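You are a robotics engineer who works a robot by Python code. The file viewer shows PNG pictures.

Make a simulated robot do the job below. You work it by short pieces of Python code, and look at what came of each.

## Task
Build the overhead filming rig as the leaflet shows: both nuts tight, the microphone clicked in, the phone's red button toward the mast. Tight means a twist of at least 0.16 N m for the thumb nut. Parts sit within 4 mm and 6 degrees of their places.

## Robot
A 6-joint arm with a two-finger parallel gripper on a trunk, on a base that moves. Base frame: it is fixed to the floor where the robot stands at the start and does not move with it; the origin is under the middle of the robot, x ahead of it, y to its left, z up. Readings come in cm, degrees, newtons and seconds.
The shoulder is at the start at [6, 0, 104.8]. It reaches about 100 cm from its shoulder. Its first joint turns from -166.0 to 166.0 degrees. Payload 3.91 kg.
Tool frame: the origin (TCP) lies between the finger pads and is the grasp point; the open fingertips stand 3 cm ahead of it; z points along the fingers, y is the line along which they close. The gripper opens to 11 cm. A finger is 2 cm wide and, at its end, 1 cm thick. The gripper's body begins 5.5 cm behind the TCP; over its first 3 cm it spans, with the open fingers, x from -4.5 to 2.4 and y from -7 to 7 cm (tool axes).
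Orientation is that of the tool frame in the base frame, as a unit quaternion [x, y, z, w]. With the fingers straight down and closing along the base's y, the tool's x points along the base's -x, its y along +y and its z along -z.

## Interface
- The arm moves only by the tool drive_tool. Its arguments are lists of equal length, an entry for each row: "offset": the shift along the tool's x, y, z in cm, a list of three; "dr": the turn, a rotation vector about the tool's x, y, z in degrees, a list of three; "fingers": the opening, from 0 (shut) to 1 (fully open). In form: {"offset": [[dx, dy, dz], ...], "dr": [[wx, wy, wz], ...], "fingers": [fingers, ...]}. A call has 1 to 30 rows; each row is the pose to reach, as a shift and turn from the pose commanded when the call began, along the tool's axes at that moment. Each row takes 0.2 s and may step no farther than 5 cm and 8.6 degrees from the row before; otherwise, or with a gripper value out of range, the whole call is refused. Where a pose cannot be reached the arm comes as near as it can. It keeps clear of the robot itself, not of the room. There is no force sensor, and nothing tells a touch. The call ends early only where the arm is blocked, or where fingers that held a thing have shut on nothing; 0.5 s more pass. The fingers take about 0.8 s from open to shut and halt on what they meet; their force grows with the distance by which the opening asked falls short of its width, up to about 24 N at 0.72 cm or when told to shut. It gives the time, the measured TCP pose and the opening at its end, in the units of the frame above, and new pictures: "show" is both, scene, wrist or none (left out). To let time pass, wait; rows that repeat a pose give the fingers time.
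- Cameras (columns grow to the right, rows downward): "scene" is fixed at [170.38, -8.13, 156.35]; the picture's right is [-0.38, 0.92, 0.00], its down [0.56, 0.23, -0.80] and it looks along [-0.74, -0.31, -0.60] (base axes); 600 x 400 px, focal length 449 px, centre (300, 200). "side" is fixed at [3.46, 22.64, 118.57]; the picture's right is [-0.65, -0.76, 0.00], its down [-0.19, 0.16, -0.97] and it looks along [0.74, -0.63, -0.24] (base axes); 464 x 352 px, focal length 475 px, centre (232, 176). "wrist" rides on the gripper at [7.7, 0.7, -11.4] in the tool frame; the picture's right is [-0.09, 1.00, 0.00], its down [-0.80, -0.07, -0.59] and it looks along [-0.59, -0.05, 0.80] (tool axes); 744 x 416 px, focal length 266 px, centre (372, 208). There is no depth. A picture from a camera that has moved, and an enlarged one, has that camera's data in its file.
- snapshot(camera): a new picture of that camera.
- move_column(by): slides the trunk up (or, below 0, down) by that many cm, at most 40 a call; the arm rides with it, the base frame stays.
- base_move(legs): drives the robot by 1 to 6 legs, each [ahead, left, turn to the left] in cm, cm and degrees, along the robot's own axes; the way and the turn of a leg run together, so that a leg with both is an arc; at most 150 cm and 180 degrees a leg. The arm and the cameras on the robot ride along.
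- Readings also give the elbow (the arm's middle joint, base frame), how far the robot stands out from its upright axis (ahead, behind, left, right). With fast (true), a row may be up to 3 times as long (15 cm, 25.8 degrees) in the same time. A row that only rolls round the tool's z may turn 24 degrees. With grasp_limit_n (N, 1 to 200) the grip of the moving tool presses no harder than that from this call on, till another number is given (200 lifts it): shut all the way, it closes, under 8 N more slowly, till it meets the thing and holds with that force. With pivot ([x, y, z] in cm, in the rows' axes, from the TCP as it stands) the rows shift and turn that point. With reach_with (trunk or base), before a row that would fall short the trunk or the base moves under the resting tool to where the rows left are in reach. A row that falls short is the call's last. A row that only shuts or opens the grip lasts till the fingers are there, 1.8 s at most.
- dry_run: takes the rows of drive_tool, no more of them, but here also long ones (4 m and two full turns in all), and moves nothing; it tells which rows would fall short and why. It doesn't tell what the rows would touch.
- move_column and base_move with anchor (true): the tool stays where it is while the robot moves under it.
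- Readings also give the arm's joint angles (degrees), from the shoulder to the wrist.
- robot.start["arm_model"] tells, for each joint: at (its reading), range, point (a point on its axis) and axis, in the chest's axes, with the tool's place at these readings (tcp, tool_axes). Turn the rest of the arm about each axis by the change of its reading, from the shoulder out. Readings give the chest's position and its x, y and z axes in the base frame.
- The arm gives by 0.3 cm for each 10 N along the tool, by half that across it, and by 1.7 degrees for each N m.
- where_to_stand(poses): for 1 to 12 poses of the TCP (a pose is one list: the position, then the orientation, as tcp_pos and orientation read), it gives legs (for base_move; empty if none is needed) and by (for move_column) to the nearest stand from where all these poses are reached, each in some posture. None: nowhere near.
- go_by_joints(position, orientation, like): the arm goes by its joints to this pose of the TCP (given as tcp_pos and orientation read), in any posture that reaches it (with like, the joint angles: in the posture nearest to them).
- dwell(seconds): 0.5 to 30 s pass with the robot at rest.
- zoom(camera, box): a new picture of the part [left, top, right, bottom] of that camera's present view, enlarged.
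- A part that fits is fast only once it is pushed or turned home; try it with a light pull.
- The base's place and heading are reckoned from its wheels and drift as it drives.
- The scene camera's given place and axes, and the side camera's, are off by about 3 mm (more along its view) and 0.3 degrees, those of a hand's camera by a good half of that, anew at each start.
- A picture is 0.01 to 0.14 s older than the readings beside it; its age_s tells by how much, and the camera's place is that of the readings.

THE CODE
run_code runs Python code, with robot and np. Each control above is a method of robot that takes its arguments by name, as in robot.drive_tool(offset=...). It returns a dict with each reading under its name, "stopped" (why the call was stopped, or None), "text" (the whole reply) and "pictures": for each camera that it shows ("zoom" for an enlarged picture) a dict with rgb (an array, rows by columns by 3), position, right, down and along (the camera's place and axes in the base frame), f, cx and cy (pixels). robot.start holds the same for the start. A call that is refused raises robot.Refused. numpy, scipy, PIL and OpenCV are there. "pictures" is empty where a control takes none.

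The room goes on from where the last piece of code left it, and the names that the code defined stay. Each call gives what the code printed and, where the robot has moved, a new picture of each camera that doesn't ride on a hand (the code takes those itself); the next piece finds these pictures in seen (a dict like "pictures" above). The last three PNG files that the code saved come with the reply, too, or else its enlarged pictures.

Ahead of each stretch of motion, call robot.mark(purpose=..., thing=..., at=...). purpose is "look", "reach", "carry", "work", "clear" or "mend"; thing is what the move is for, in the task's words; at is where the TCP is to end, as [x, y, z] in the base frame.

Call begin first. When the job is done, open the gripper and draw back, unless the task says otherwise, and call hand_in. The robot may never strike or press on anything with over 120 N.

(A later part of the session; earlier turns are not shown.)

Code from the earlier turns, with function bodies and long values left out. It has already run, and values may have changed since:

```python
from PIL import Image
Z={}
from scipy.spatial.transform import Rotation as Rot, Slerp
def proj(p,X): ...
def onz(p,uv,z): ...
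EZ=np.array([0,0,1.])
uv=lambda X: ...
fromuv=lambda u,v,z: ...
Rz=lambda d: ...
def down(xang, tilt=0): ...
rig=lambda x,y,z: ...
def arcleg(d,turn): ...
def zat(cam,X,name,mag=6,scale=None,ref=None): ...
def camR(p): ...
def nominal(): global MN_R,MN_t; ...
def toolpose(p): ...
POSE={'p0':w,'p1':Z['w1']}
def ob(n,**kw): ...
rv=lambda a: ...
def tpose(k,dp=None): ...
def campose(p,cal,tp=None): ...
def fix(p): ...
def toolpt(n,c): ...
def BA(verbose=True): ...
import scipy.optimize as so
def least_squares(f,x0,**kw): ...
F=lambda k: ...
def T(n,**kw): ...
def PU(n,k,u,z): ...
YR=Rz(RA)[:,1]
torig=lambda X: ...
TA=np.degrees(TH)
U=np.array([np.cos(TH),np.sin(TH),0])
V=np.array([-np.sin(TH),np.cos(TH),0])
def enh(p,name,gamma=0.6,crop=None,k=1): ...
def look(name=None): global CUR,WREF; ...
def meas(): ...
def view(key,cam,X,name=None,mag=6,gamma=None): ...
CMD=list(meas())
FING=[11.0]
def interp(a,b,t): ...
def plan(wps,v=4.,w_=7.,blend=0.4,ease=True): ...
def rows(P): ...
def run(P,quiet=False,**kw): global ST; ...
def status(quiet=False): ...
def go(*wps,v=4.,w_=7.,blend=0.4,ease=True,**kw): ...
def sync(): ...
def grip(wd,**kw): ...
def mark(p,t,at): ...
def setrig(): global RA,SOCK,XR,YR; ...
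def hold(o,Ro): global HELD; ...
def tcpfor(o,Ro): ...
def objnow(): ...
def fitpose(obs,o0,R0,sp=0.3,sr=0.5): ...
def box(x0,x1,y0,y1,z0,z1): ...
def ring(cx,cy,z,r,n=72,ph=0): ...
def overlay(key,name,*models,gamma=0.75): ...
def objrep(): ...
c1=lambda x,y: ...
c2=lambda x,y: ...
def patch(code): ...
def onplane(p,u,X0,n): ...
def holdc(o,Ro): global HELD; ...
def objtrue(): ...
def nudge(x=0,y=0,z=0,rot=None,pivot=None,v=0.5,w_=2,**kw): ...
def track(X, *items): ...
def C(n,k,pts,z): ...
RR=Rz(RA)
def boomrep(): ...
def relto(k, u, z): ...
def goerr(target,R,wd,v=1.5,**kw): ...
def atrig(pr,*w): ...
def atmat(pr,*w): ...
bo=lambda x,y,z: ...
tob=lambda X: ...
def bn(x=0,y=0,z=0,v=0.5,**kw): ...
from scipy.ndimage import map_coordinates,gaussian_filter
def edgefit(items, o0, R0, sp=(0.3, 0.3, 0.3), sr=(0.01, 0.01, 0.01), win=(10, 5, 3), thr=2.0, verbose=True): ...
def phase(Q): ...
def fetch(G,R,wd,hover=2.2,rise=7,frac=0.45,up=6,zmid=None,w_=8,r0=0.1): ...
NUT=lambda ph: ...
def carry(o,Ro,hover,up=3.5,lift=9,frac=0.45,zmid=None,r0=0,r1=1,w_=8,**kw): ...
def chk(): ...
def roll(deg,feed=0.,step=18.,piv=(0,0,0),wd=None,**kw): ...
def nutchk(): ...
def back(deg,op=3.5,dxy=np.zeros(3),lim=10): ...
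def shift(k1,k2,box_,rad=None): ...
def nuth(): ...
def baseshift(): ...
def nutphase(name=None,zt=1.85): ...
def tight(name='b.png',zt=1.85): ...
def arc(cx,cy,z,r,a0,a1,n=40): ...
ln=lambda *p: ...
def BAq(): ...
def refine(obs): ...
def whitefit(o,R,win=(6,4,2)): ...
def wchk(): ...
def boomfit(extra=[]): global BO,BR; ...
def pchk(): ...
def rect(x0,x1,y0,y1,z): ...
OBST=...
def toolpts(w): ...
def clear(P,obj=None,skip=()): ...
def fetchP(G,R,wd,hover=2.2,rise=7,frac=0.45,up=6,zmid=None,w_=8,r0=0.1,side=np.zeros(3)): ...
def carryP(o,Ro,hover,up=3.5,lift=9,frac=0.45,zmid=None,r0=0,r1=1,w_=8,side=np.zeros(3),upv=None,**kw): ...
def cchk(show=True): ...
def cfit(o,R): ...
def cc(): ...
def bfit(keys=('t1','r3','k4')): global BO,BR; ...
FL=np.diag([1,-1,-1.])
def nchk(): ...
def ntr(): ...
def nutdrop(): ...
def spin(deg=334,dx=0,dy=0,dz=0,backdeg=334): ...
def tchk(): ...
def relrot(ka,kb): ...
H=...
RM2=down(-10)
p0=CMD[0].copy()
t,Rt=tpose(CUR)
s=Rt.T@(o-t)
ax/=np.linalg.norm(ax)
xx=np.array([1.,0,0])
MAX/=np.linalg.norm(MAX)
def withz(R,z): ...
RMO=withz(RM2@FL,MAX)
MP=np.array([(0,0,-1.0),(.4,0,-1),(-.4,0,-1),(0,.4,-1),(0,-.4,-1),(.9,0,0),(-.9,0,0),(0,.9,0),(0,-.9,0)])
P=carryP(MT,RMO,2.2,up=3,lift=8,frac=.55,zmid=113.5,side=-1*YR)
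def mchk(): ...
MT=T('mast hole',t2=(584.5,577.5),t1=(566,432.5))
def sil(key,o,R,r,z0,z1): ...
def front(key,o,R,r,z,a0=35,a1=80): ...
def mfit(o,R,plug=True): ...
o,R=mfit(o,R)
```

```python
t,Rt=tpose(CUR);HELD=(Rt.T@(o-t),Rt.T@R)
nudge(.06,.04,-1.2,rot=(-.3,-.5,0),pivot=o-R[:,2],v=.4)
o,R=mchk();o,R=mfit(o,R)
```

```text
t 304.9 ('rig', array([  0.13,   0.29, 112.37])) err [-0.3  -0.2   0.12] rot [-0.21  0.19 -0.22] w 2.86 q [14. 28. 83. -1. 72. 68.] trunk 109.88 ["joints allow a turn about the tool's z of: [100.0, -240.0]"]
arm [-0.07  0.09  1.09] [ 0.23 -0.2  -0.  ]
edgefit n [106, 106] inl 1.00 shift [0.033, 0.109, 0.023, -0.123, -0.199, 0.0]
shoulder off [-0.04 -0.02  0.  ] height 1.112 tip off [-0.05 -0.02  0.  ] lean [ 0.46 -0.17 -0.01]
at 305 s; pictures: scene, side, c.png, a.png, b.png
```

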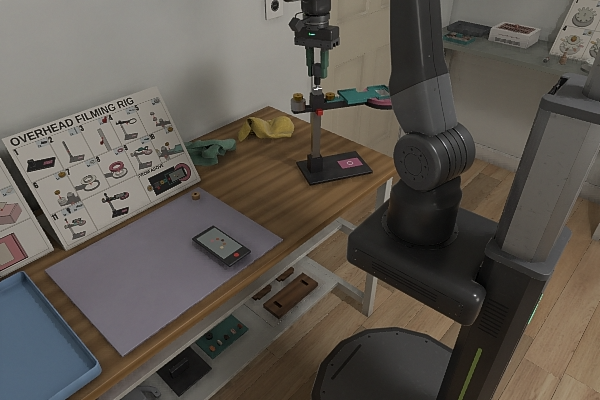

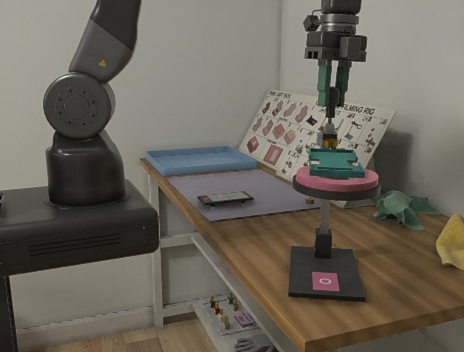

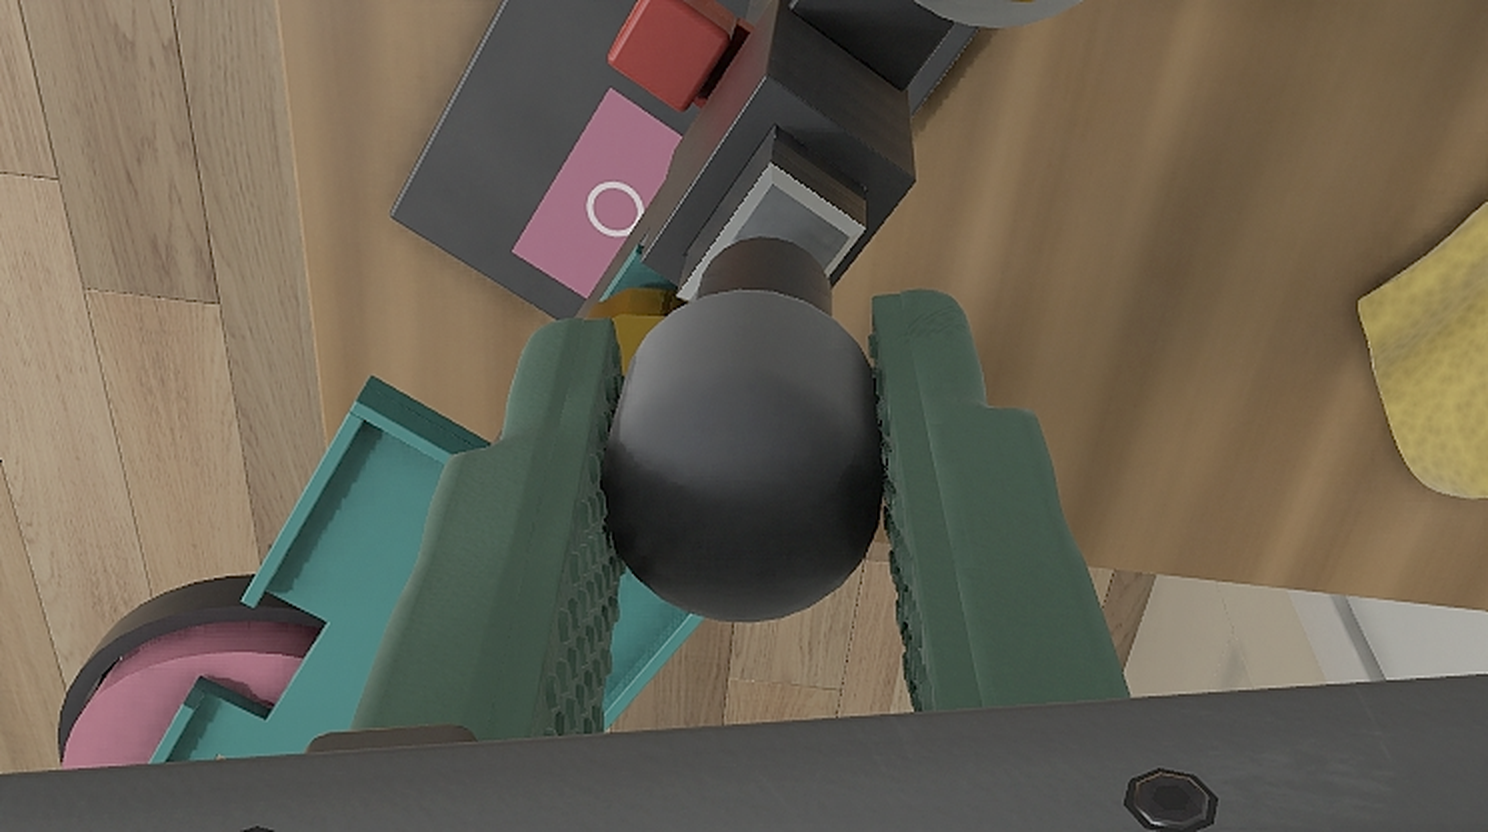

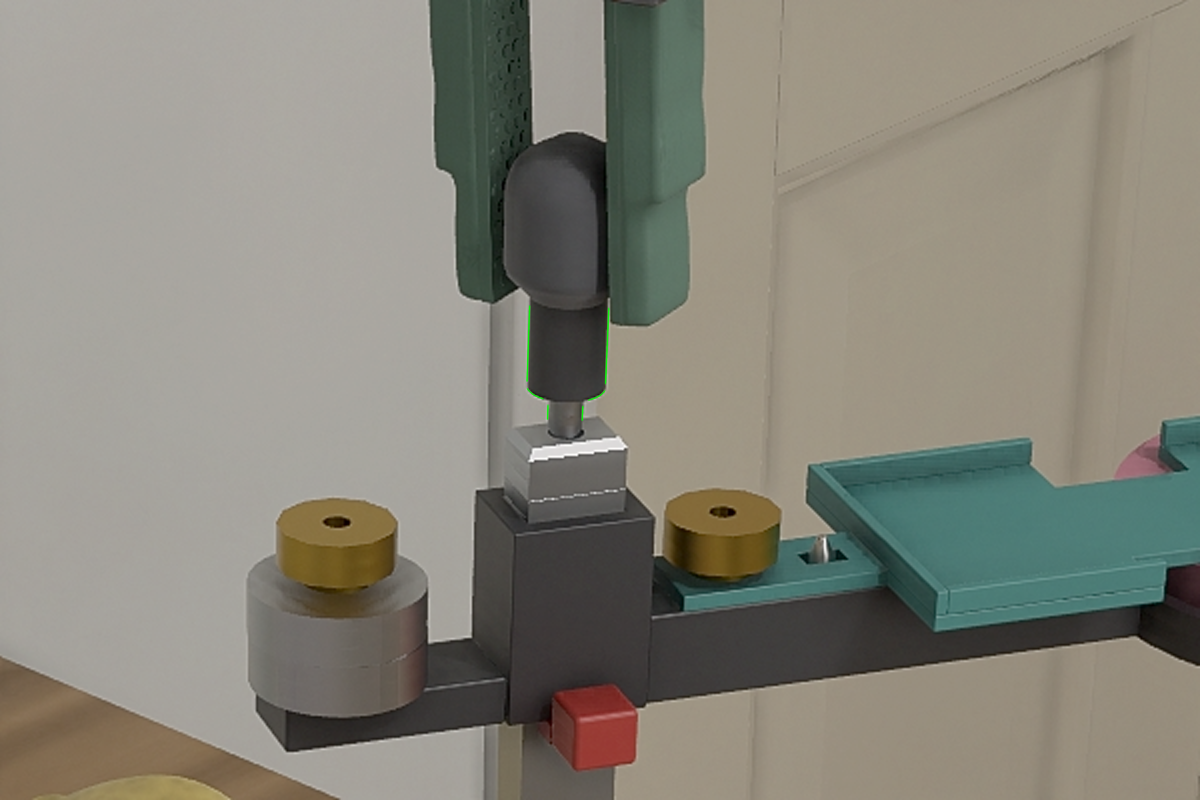

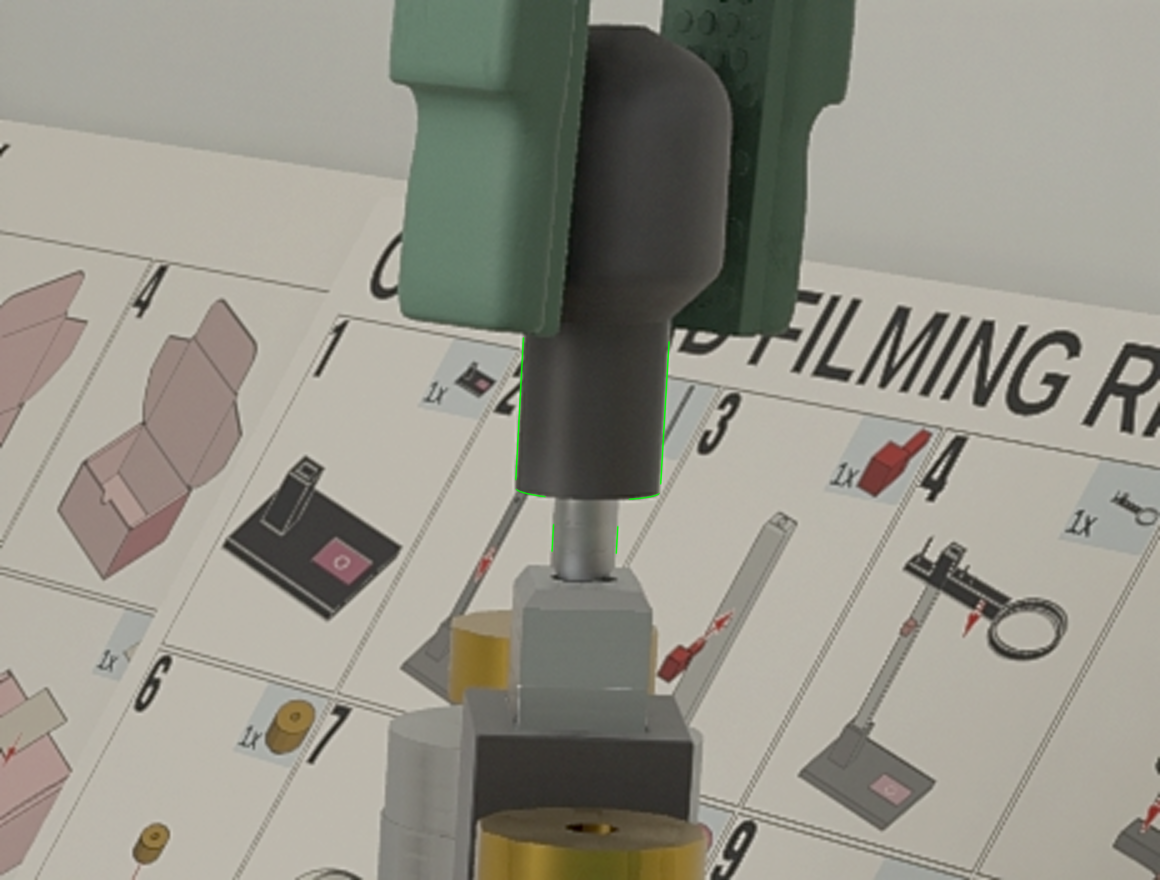

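```python
mark('work','microphone',CMD[0]-[0,0,1.4])
ZM0=CMD[0][2]-1.11-0.06   # commanded height at which the shoulder just meets the mast
nudge(.02,.01,-1.45,v=.3)
o,R=mchk();o,R=mfit(o,R,False)
print('sleeve',shift('mh2','t2',(450,690,700,800),30),shift('mh1','t1',(470,480,660,720),30))
enh(Z['t2'],'b.png',.7,(460,430,720,680),4)
```

```text
t 306.4 ('rig', array([  0.26,   0.26, 111.22])) err [-0.19 -0.24  0.42] rot [-0.26  0.41 -0.26] w 2.86 q [14. 28. 84. -1. 71. 68.] trunk 109.89 ["joints allow a turn about the tool's z of: [100.0, -240.0]"]
arm [ 0.04  0.06 -0.06] [ 0.46 -0.15 -0.01]
edgefit n [73, 97] inl 0.82 shift [0.111, -0.026, 0.041, 0.604, 0.492, -0.0]
shoulder off [-0.06  0.01  0.  ] height -0.018 tip off [-0.06  0.01  0.  ] lean [-0.31  0.01  0.  ]
sleeve (array([0.97, 0.35]), 1.0) (array([ 1.64, -0.39]), 0.99)
at 306 s; pictures: scene, side, c.png, a.png, b.png
```

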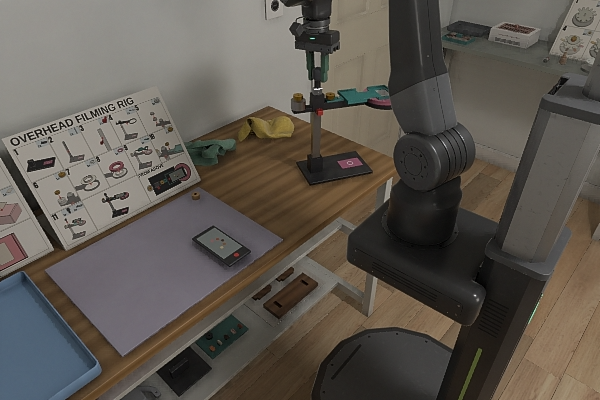

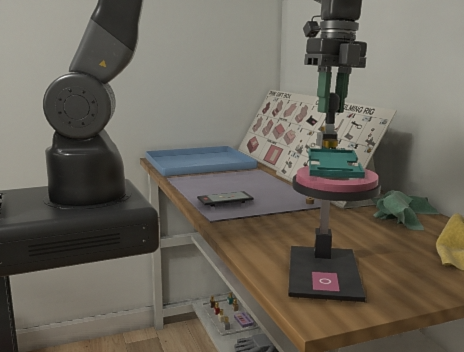

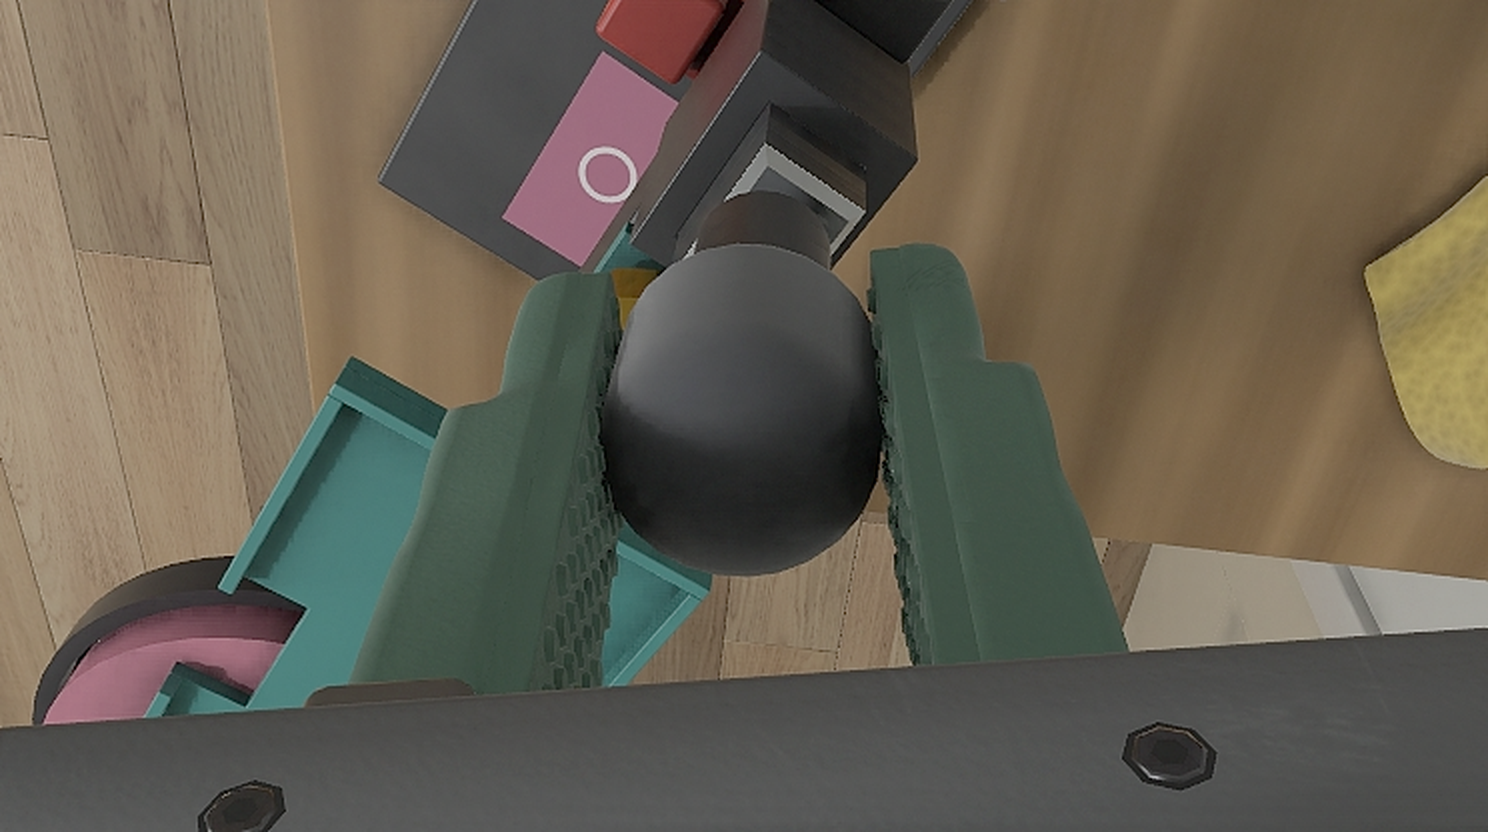

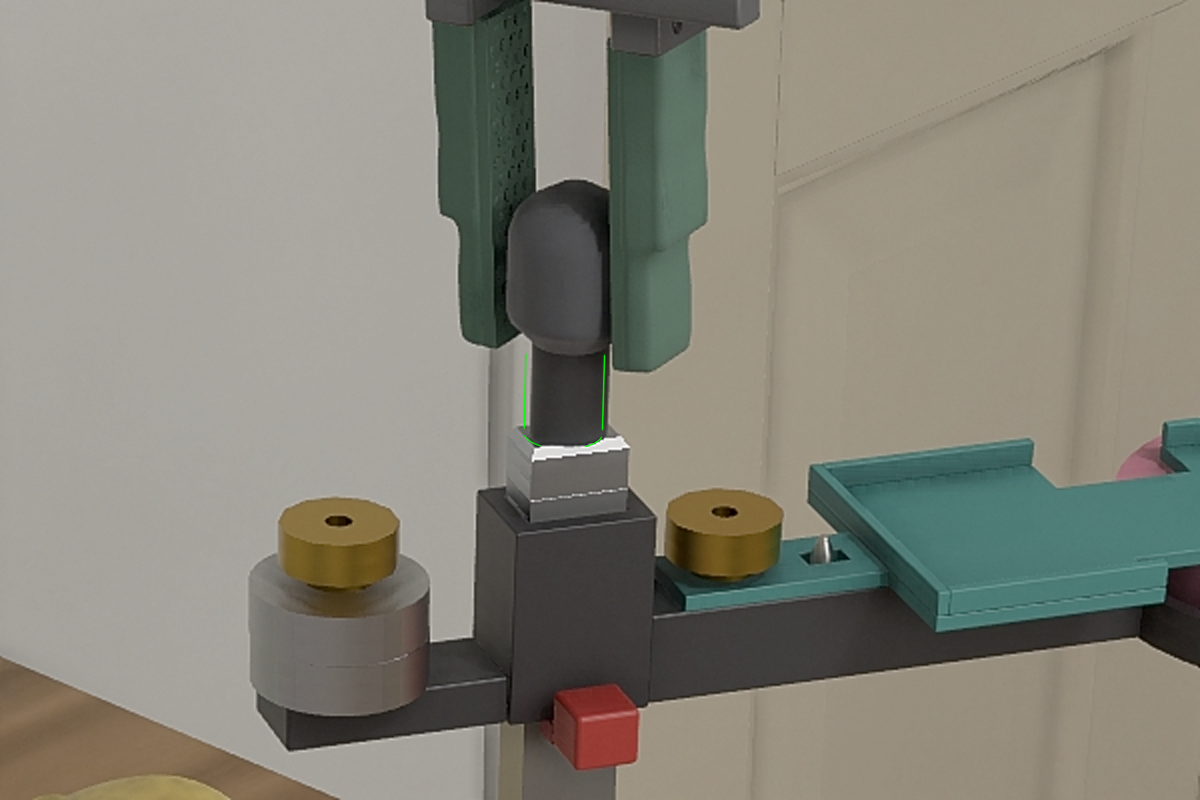

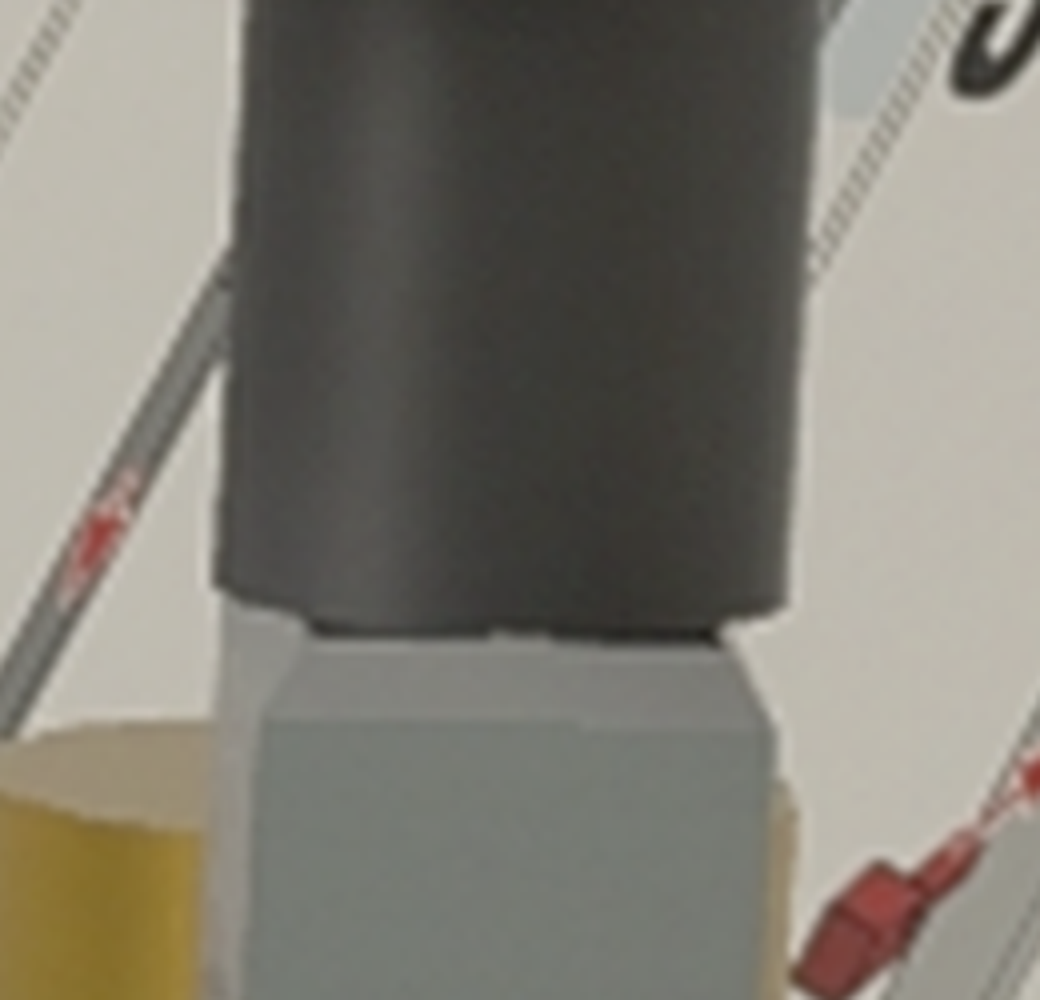

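```python
Z['mp1']=Z['t1'];Z['mp2']=Z['t2']
nudge(0,0,-.35,v=.25)
look();view('t2','side',rig(0,0,108));print('pressed: mic',shift('mp2','t2',(505,500,670,585),30),'finger',shift('mp2','t2',(390,150,560,430),40),'sleeve',shift('mp2','t2',(450,690,700,800),30))
go((np.r_[CMD[0][:2],ZM0-.12],),v=.4)
grip(0,grasp_limit_n=2)
look();view('t2','side',rig(0,0,108));print('eased: mic',shift('mp2','t2',(505,500,670,585),30),'finger',shift('mp2','t2',(390,150,560,430),40),'sleeve',shift('mp2','t2',(450,690,700,800),30))
nudge(0,0,.6,v=.25)
o,R=mchk();print('pulled: mic',shift('mp2','t2',(505,500,670,585),70),'finger',shift('mp2','t2',(390,150,560,430),80),'sleeve',shift('mp2','t2',(450,690,700,800),60))
```

```text
t 307.1 ('rig', array([  0.23,   0.41, 111.28])) err [-0.22 -0.09  0.83] rot [-0.03  0.36 -0.19] w 2.87 q [14. 29. 84. -1. 71. 68.] trunk 109.87 ["joints allow a turn about the tool's z of: [100.0, -240.0]"]
pressed: mic (array([  7.06, -14.92]), 0.99) finger (array([ 4.87, -0.51]), 0.97) sleeve (array([4.79, 0.02]), 1.0)
t 307.9 ('rig', array([  0.21,   0.42, 111.28])) err [-0.25 -0.08  0.32] rot [ 0.01  0.32 -0.17] w 2.87 q [14. 28. 84. -1. 70. 68.] trunk 109.84 ["joints allow a turn about the tool's z of: [100.0, -240.0]"]
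t 308.8 ('rig', array([  0.27,   0.39, 111.37])) err [-0.18 -0.11  0.41] rot [-0.05  0.11 -0.13] w 2.93 q [14. 28. 84. -1. 71. 68.] trunk 109.86 ["joints allow a turn about the tool's z of: [100.0, -240.0]"]
eased: mic (array([ 4.33, -9.92]), 0.99) finger (array([ 1.94, -0.12]), 0.99) sleeve (array([ 2.81, -0.31]), 1.0)
t 310.1 ('rig', array([  0.29,   0.3 , 111.82])) err [-0.16 -0.21  0.26] rot [-0.11  0.1  -0.2 ] w 2.96 q [14. 28. 84. -1. 71. 68.] trunk 109.85 ["joints allow a turn about the tool's z of: [100.0, -240.0]"]
arm [0.09 0.1  0.54] [ 0.15 -0.29 -0.  ]
pulled: mic (array([ 0.05, -0.55]), 1.0) finger (array([  4.86, -28.14]), 0.9) sleeve (array([-0.15, -0.48]), 1.0)
at 310 s; pictures: scene, side, c.png, a.png, b.png
```

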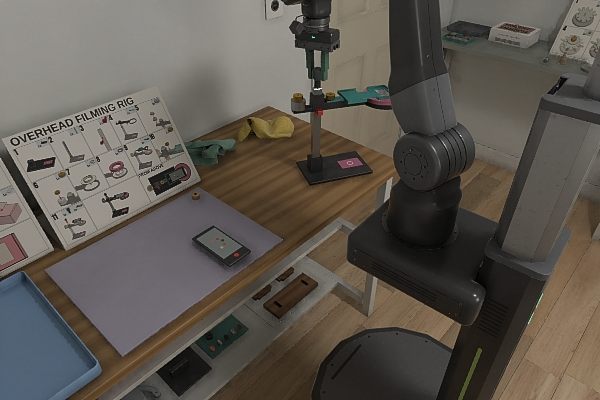

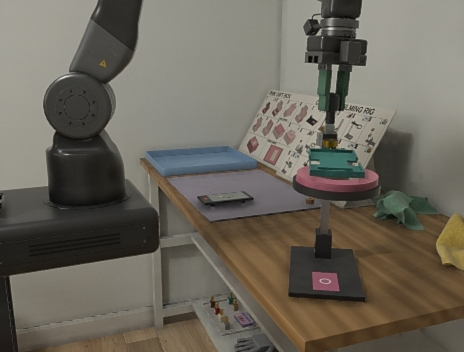

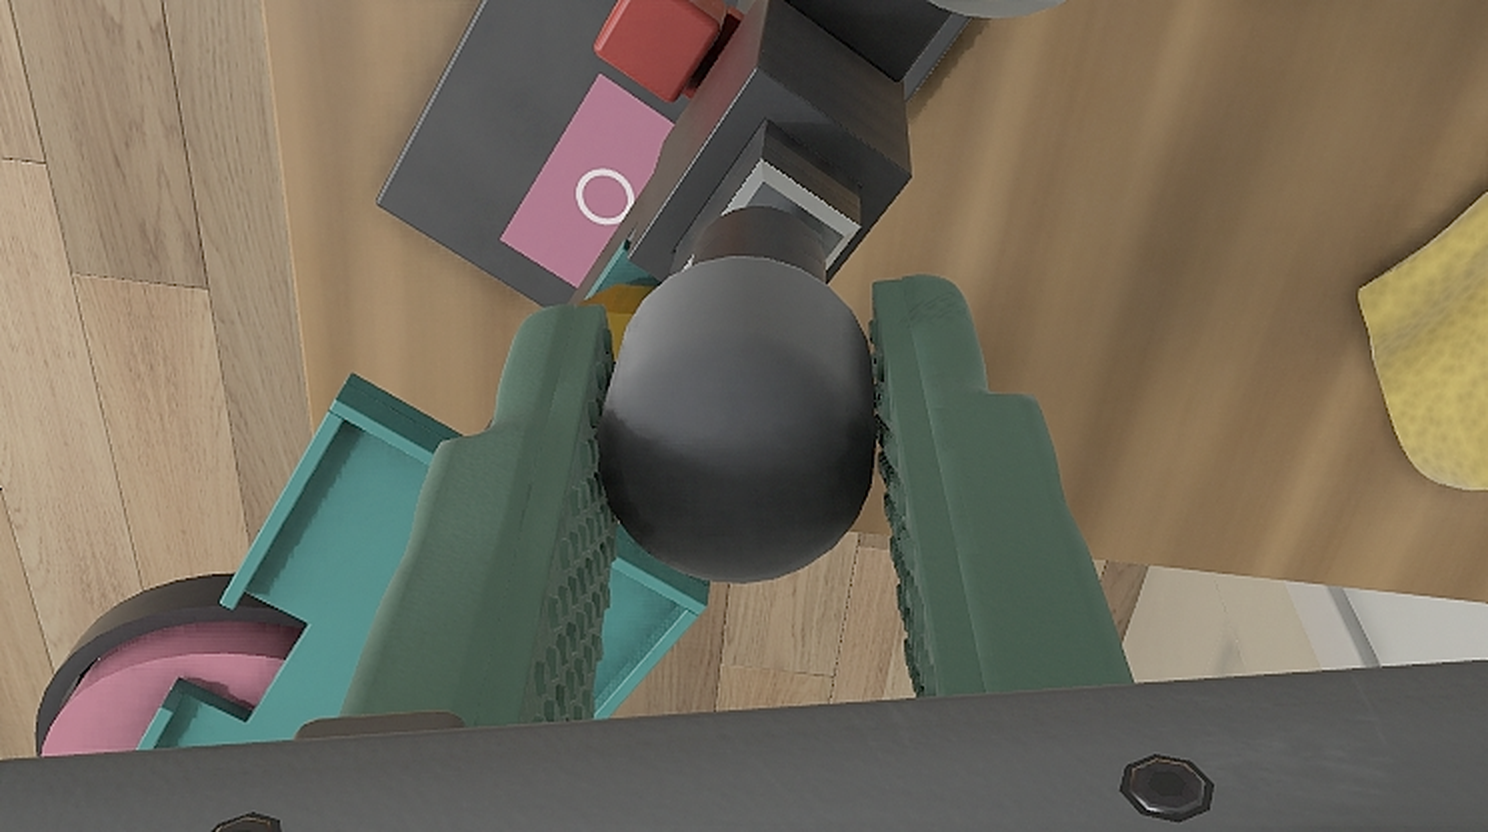

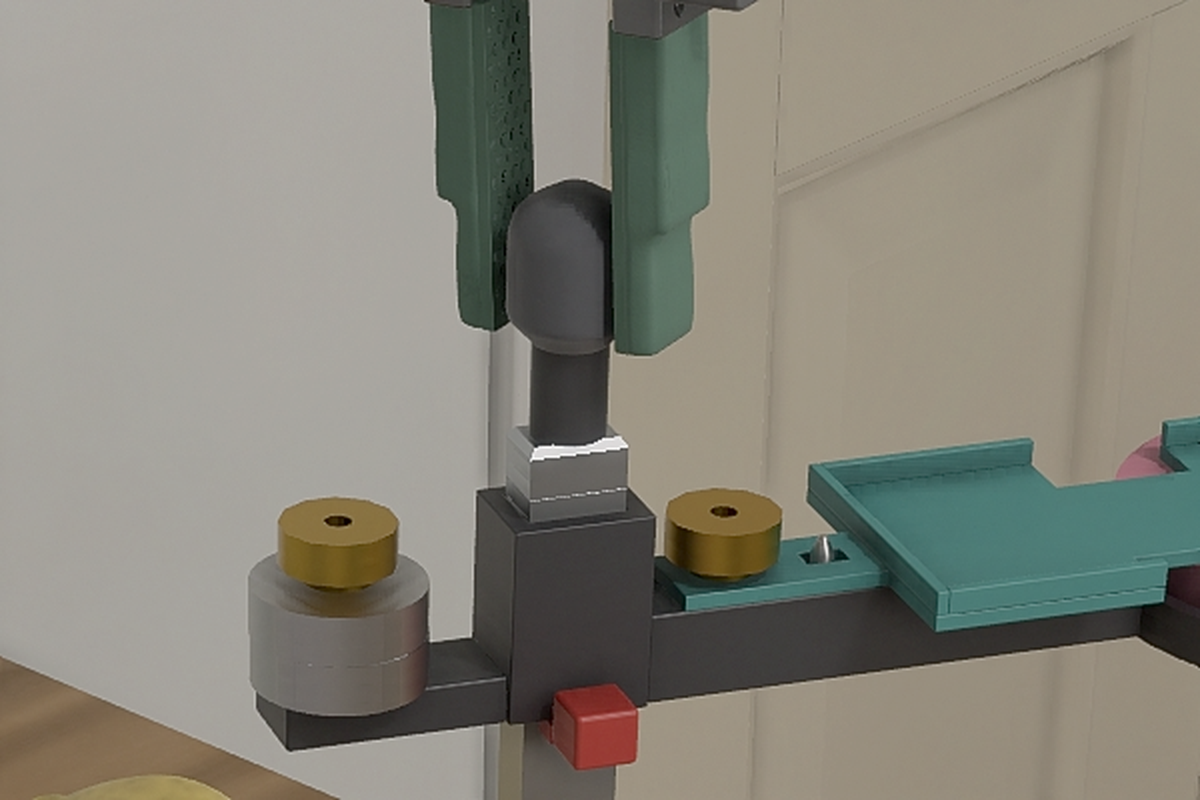

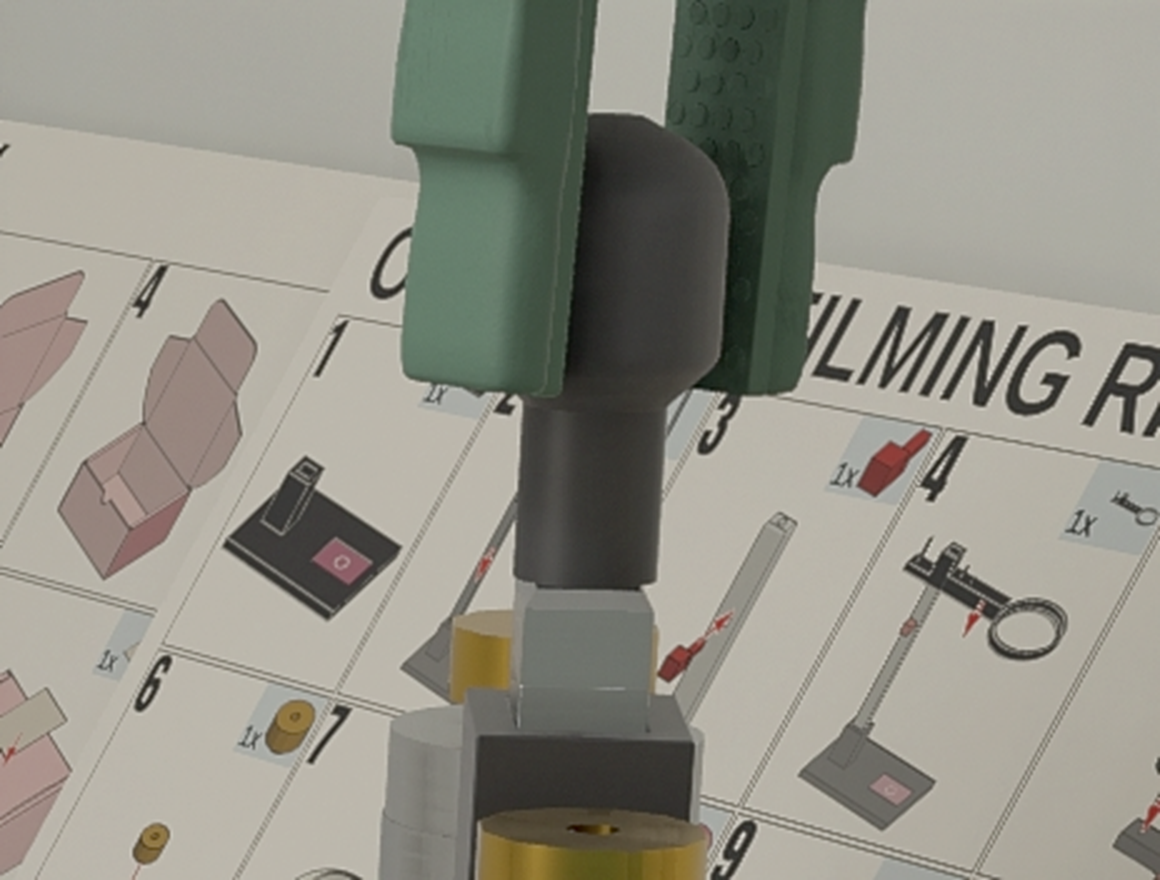

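```python
Z['mq1']=Z['t1'];Z['mq2']=Z['t2']
def crop(k,b,s=5):
    p=Z[k];im=Image.fromarray((255*(p['rgb']/255.)**.7).astype(np.uint8));sc=p['sc'];return im.resize((int((b[2]-b[0])*s),int((b[3]-b[1])*s)),Image.BICUBIC,box=[x/sc for x in b])
def side_by(ims,name):
    W_=sum(i.width for i in ims);o=Image.new('RGB',(W_,max(i.height for i in ims)));x=0
    for i in ims: o.paste(i,(x,0));x+=i.width
    o.save(name)
side_by([crop(k,(500,520,680,640),4) for k in('mp2','mq2')],'a.png')
print('head top',shift('mp2','mq2',(598,95,655,135),20),'mast top',shift('mp2','mq2',(500,598,665,700),20),'scene',shift('mh1','mq1',(470,480,660,720),30),'side',shift('mh2','mq2',(450,690,700,800),30))
```

```text
head top (array([ 1.47, -0.18]), 1.0) mast top (array([-0.06, -0.25]), 1.0) scene (array([ 1.11, -0.49]), 0.99) side (array([ 0.79, -0.14]), 1.0)
at 310 s; pictures: a.png
```

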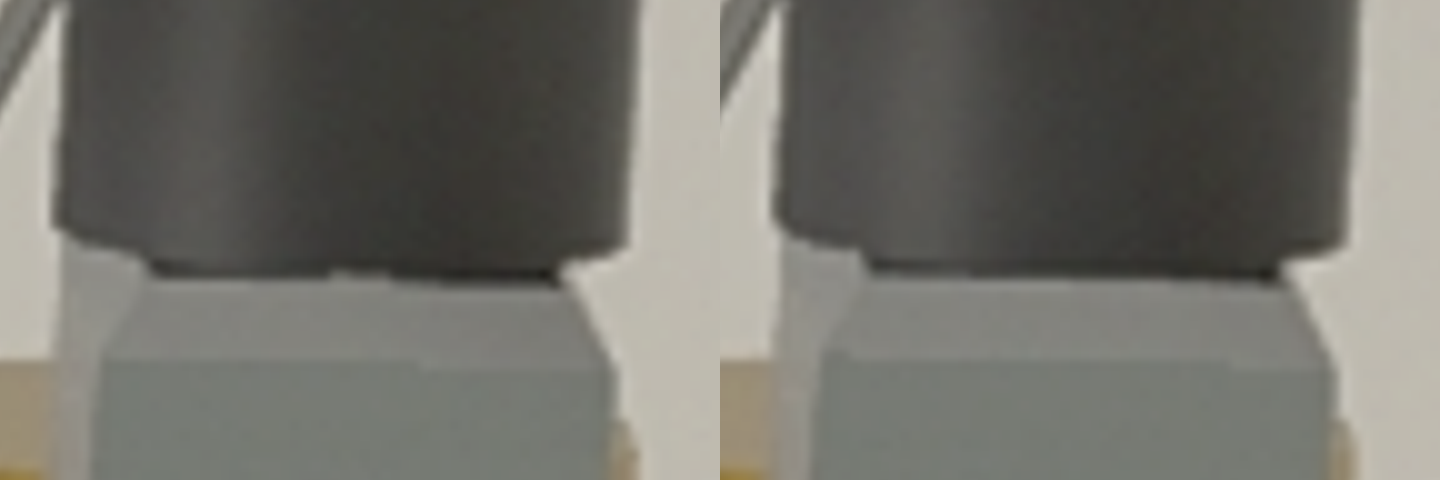

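```python
view('p1','scene',fromuv(116.5,-19.5,80),'a.png');view('p2','side',fromuv(116.5,-19.5,80),'b.png')
for n,a,b in [('s+far',(271,483),(478,272)),('s-far',(456,368),(567,334)),('s-near',(734,557),(160,376)),('s+near',(551,683),(85,312)),('btn',(673,640),(78,350))]: T(n,c1=a,c2=b)
```

```text
s+far xyz [103.01 -65.74  80.32] uv [119.48 -25.63  80.32] rig [-39.91 -21.56  80.32] [0.01 0.01]
s-far xyz [ 97.44 -63.63  80.33] uv [113.53 -25.59  80.33] rig [-34.7  -18.69  80.33] [0. 0.]
s-near xyz [101.21 -53.6   80.38] uv [113.56 -14.88  80.38] rig [-29.49 -28.05  80.38] [0.03 0.03]
s+near xyz [106.71 -55.67  80.35] uv [119.43 -14.9   80.35] rig [-34.63 -30.91  80.35] [0.04 0.04]
btn xyz [104.36 -53.61  80.34] uv [116.51 -13.79  80.34] rig [-31.54 -30.45  80.34] [0. 0.]
at 310 s; pictures: a.png, b.png
```

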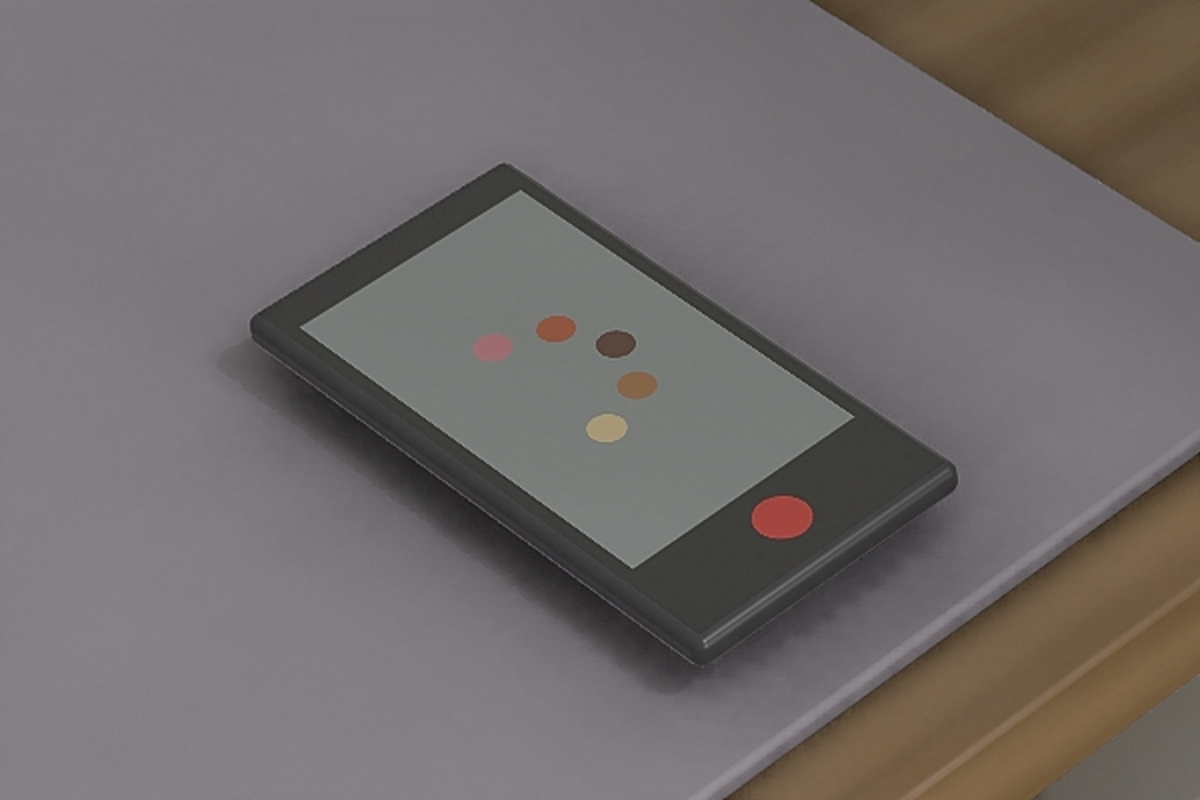

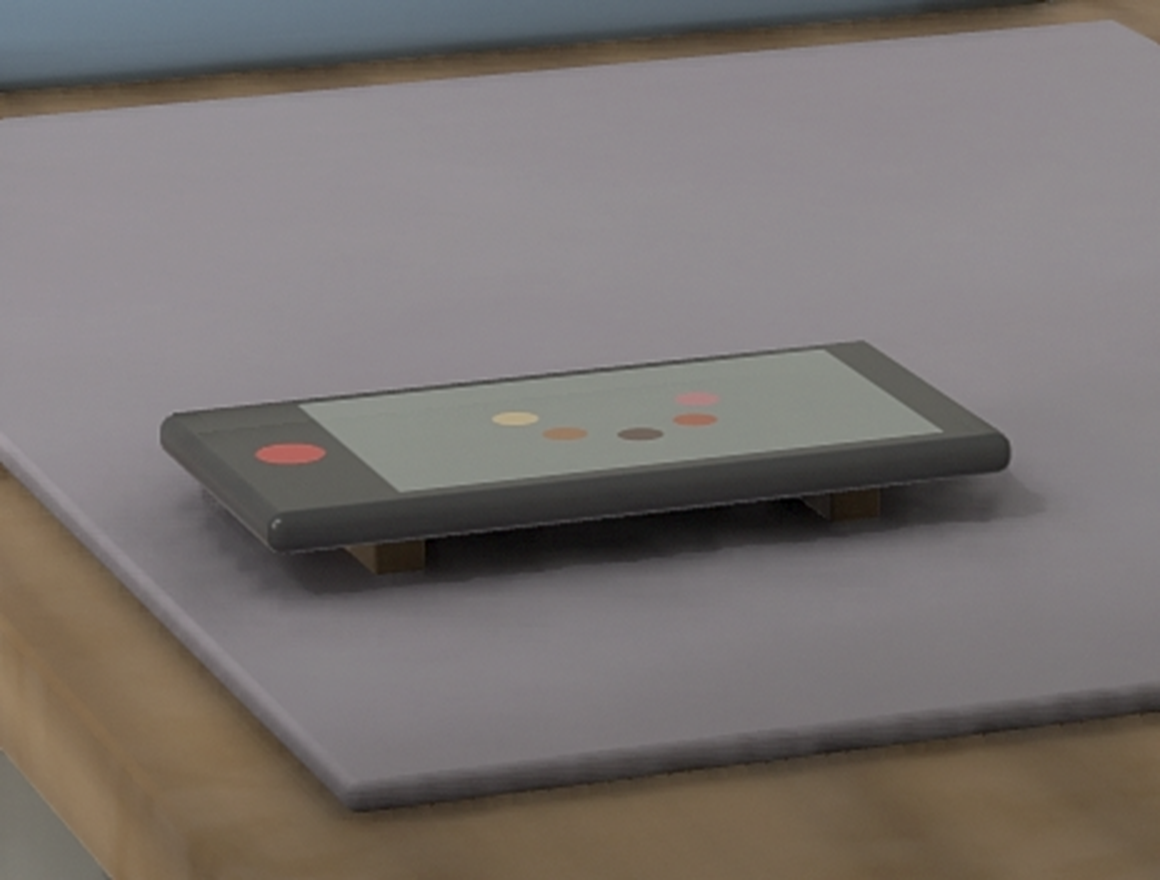

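```python
PR=np.c_[-V,U,EZ];PO=fromuv(116.5,-19.5,79.9)
def rsil(key,o,R,dims,edges=None):
    L,W_,H_,r=dims;h=np.array([L/2-r,W_/2-r,H_/2-r]);c=R.T@(np.array(F(key)['position'])-o);out=[]
    for ax in(0,1):
        ot=1-ax
        for s in(-1,1):
            sz=-1 if s*c[ot]>h[ot]+r else 1
            p=np.zeros(3);p[ot]=s*h[ot];p[2]=sz*h[2];e=np.eye(3)[ax];n=np.cross(e,c-p);n/=np.linalg.norm(n);n*=np.sign(n[ot]*s)
            out.append(np.array([p+n*r-e*h[ax]*.92,p+n*r+e*h[ax]*.92]))
    return out
def edgepts(key,L,o,R,W_=4):
    p=dict(F(key),sc=1);im=gaussian_filter(255*(p['rgb'].mean(2)/255.)**.7,.8);out=[]
    for l in L:
        M=o+(l[0]+np.linspace(0,1,40)[:,None]*(l[1]-l[0]))@R.T;u=proj(p,M);tt=u[-1]-u[0];tt/=np.linalg.norm(tt);nn=np.array([-tt[1],tt[0]])
        s=np.arange(-W_,W_+.01,.1);Q=u[:,None]+nn*s[None,:,None];g=np.abs(np.gradient(map_coordinates(im,[Q[...,1]-.5,Q[...,0]-.5],order=3,mode='nearest'),axis=1));out.append((u+nn*s[g.argmax(1)][:,None],nn))
    return out
x=np.array([0,0,0,0,14.5,7,.9,.3])
for it in range(3):
    pose=lambda x:(PO+PR@x[:3],PR@Rz(x[3]))
    E={k:edgepts(k,rsil(k,*pose(x),x[4:]),*pose(x),3-it*.7) for k in('p1','p2')}
    def res(x):
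        o,R=pose(x);r=[]
        for k in E:
            p=dict(F(k),sc=1)
            for l,(q,nn) in zip(rsil(k,o,R,x[4:]),E[k]): r.append((proj(p,o+(l[0]+np.linspace(0,1,40)[:,None]*(l[1]-l[0]))@R.T)-q)@nn)
        return np.r_[np.concatenate(r),(x[7]-.3)/.005,(o[2]+x[6]/2-80.33)/.002]
    x=so.least_squares(res,x,loss='cauchy',f_scale=.5).x
PO,PR=pose(x);PD=x[4:];print(x.round(3).tolist(),uv(PO))
for u in[(299,328),(521,190),(855,417),(633,568),(782,517)]: print(PR.T@(onz(F('p1'),u,80.34)-PO))
overlay('p1','a.png',(rsil('p1',PO,PR,PD),PO,PR));overlay('p2','b.png',(rsil('p2',PO,PR,PD),PO,PR))
```

```text
[0.09, 0.042, 0.006, -0.055, 14.504, 7.064, 0.849, 0.3] [116.54 -19.59  79.91]
[6.04 2.97 0.43]
[ 6.04 -3.    0.43]
[-4.7  -3.    0.43]
[-4.68  2.93  0.43]
[-5.79 -0.03  0.43]
at 310 s; pictures: a.png, b.png
```

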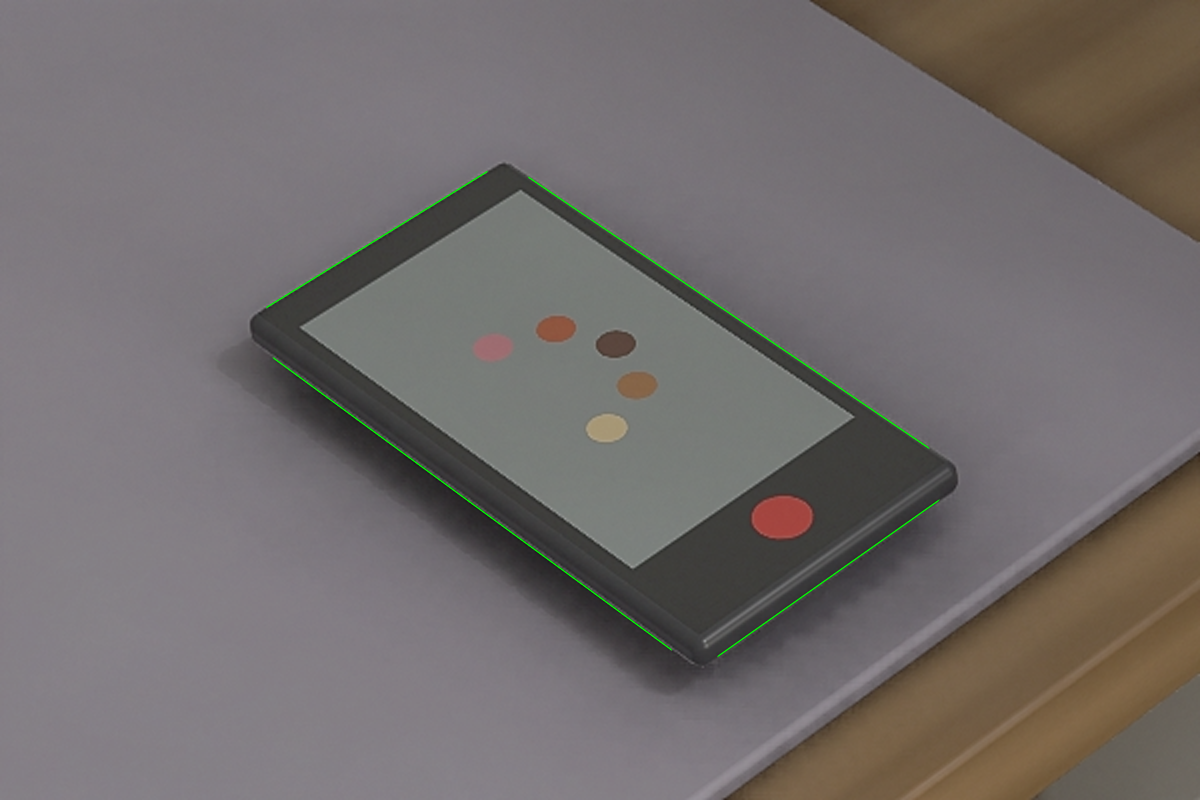

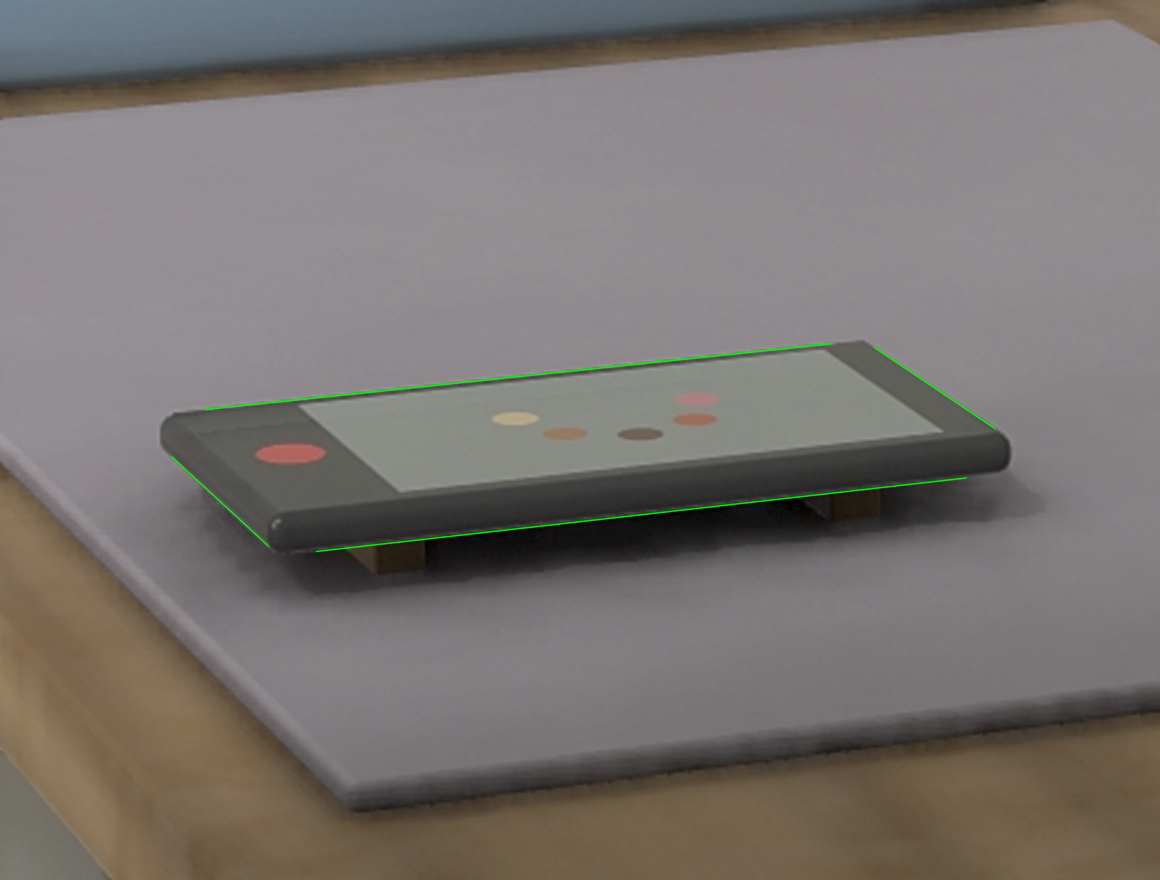

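```python
PO=fromuv(116.52,-19.58,79.93);PD=np.array([14.45,7.0,.8,.3]);SCR=rect(-4.68,6.05,-2.975,2.975,.41)
OBST['mic']=((-1.3,-1.4,106),(1.8,1.7,112.4))
GP=PO+PR@[-.2,0,2.5];RP=down(TA+90)
mark('clear','microphone',CMD[0]);grip(6.5,grasp_limit_n=200)
e0=atmat((GP+[0,0,2.0],RP),8.4);e1=atmat((GP+[0,0,7.5],RP),8.4);s=(CMD[0],CMD[1],FING[0]);xd=CMD[1][:,0]*[1,1,0]
P=plan([(CMD[0]+xd*7+[0,0,1.2],interp(s,e1,.04)[1],7),(CMD[0]+xd*16+[0,0,0],interp(s,e1,.25)[1],7.6),(e1[0],interp(s,e1,.95)[1],8.4),e0],w_=8)
c=clear(P);print(len(P),c);assert 'every row' in robot.dry_run(**rows(P[:30]))['text'];assert c['rear'][0]>2.5 and c['mic'][0]>.7
mark('reach','phone',GP);run(P)
look('c.png');Z['cw']=POSE[CUR];t,Rt=tpose(CUR)
o,R=edgefit([('cw',SCR)],PO,PR,sp=(.3,.3,.05),sr=(.05,.05,1),win=(5,3,2));print(R.T@(t-o),Rot.from_matrix(RP.T@Rt).as_rotvec(degrees=True))
view('p3','side',fromuv(116.5,-19.5,82),'b.png');view('t2','side',rig(0,0,108),'a.png')
```

```text
t 310.8 ('rig', array([  0.13,   0.55, 111.8 ])) err [-0.33  0.05  0.24] rot [-0.18  0.19  0.  ] w 6.48 q [14. 28. 83. -1. 71. 68.] trunk 109.86 ["joints allow a turn about the tool's z of: [100.0, -240.0]"]
16 {'mast': (4.02, 1), 'rear': (3.74, 1), 'bar': (6.83, 1), 'stud': (5.02, 1), 'hoop': (12.97, 1), 'cradle': (7.21, 1), 'mtop': (2.84, 1), 'mic': (0.95, 1)}
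t 315.1 ('uv', array([116.29, -19.23,  84.54])) err [0.05 0.15 0.51] rot [ 0.29 -0.05 -0.15] w 8.38 q [-40.  55.  96.   0.  30.  42.] trunk 109.83 ["joints allow a turn about the tool's z of: [130.0, -210.0]"]
edgefit n [220] inl 1.00 shift [-0.081, -0.001, 0.04, -0.0, -0.005, -0.009]
[-0.27 -0.22  4.57] [-0.05  0.14 -0.  ]
at 315 s; pictures: scene, side, c.png, b.png, a.png
```

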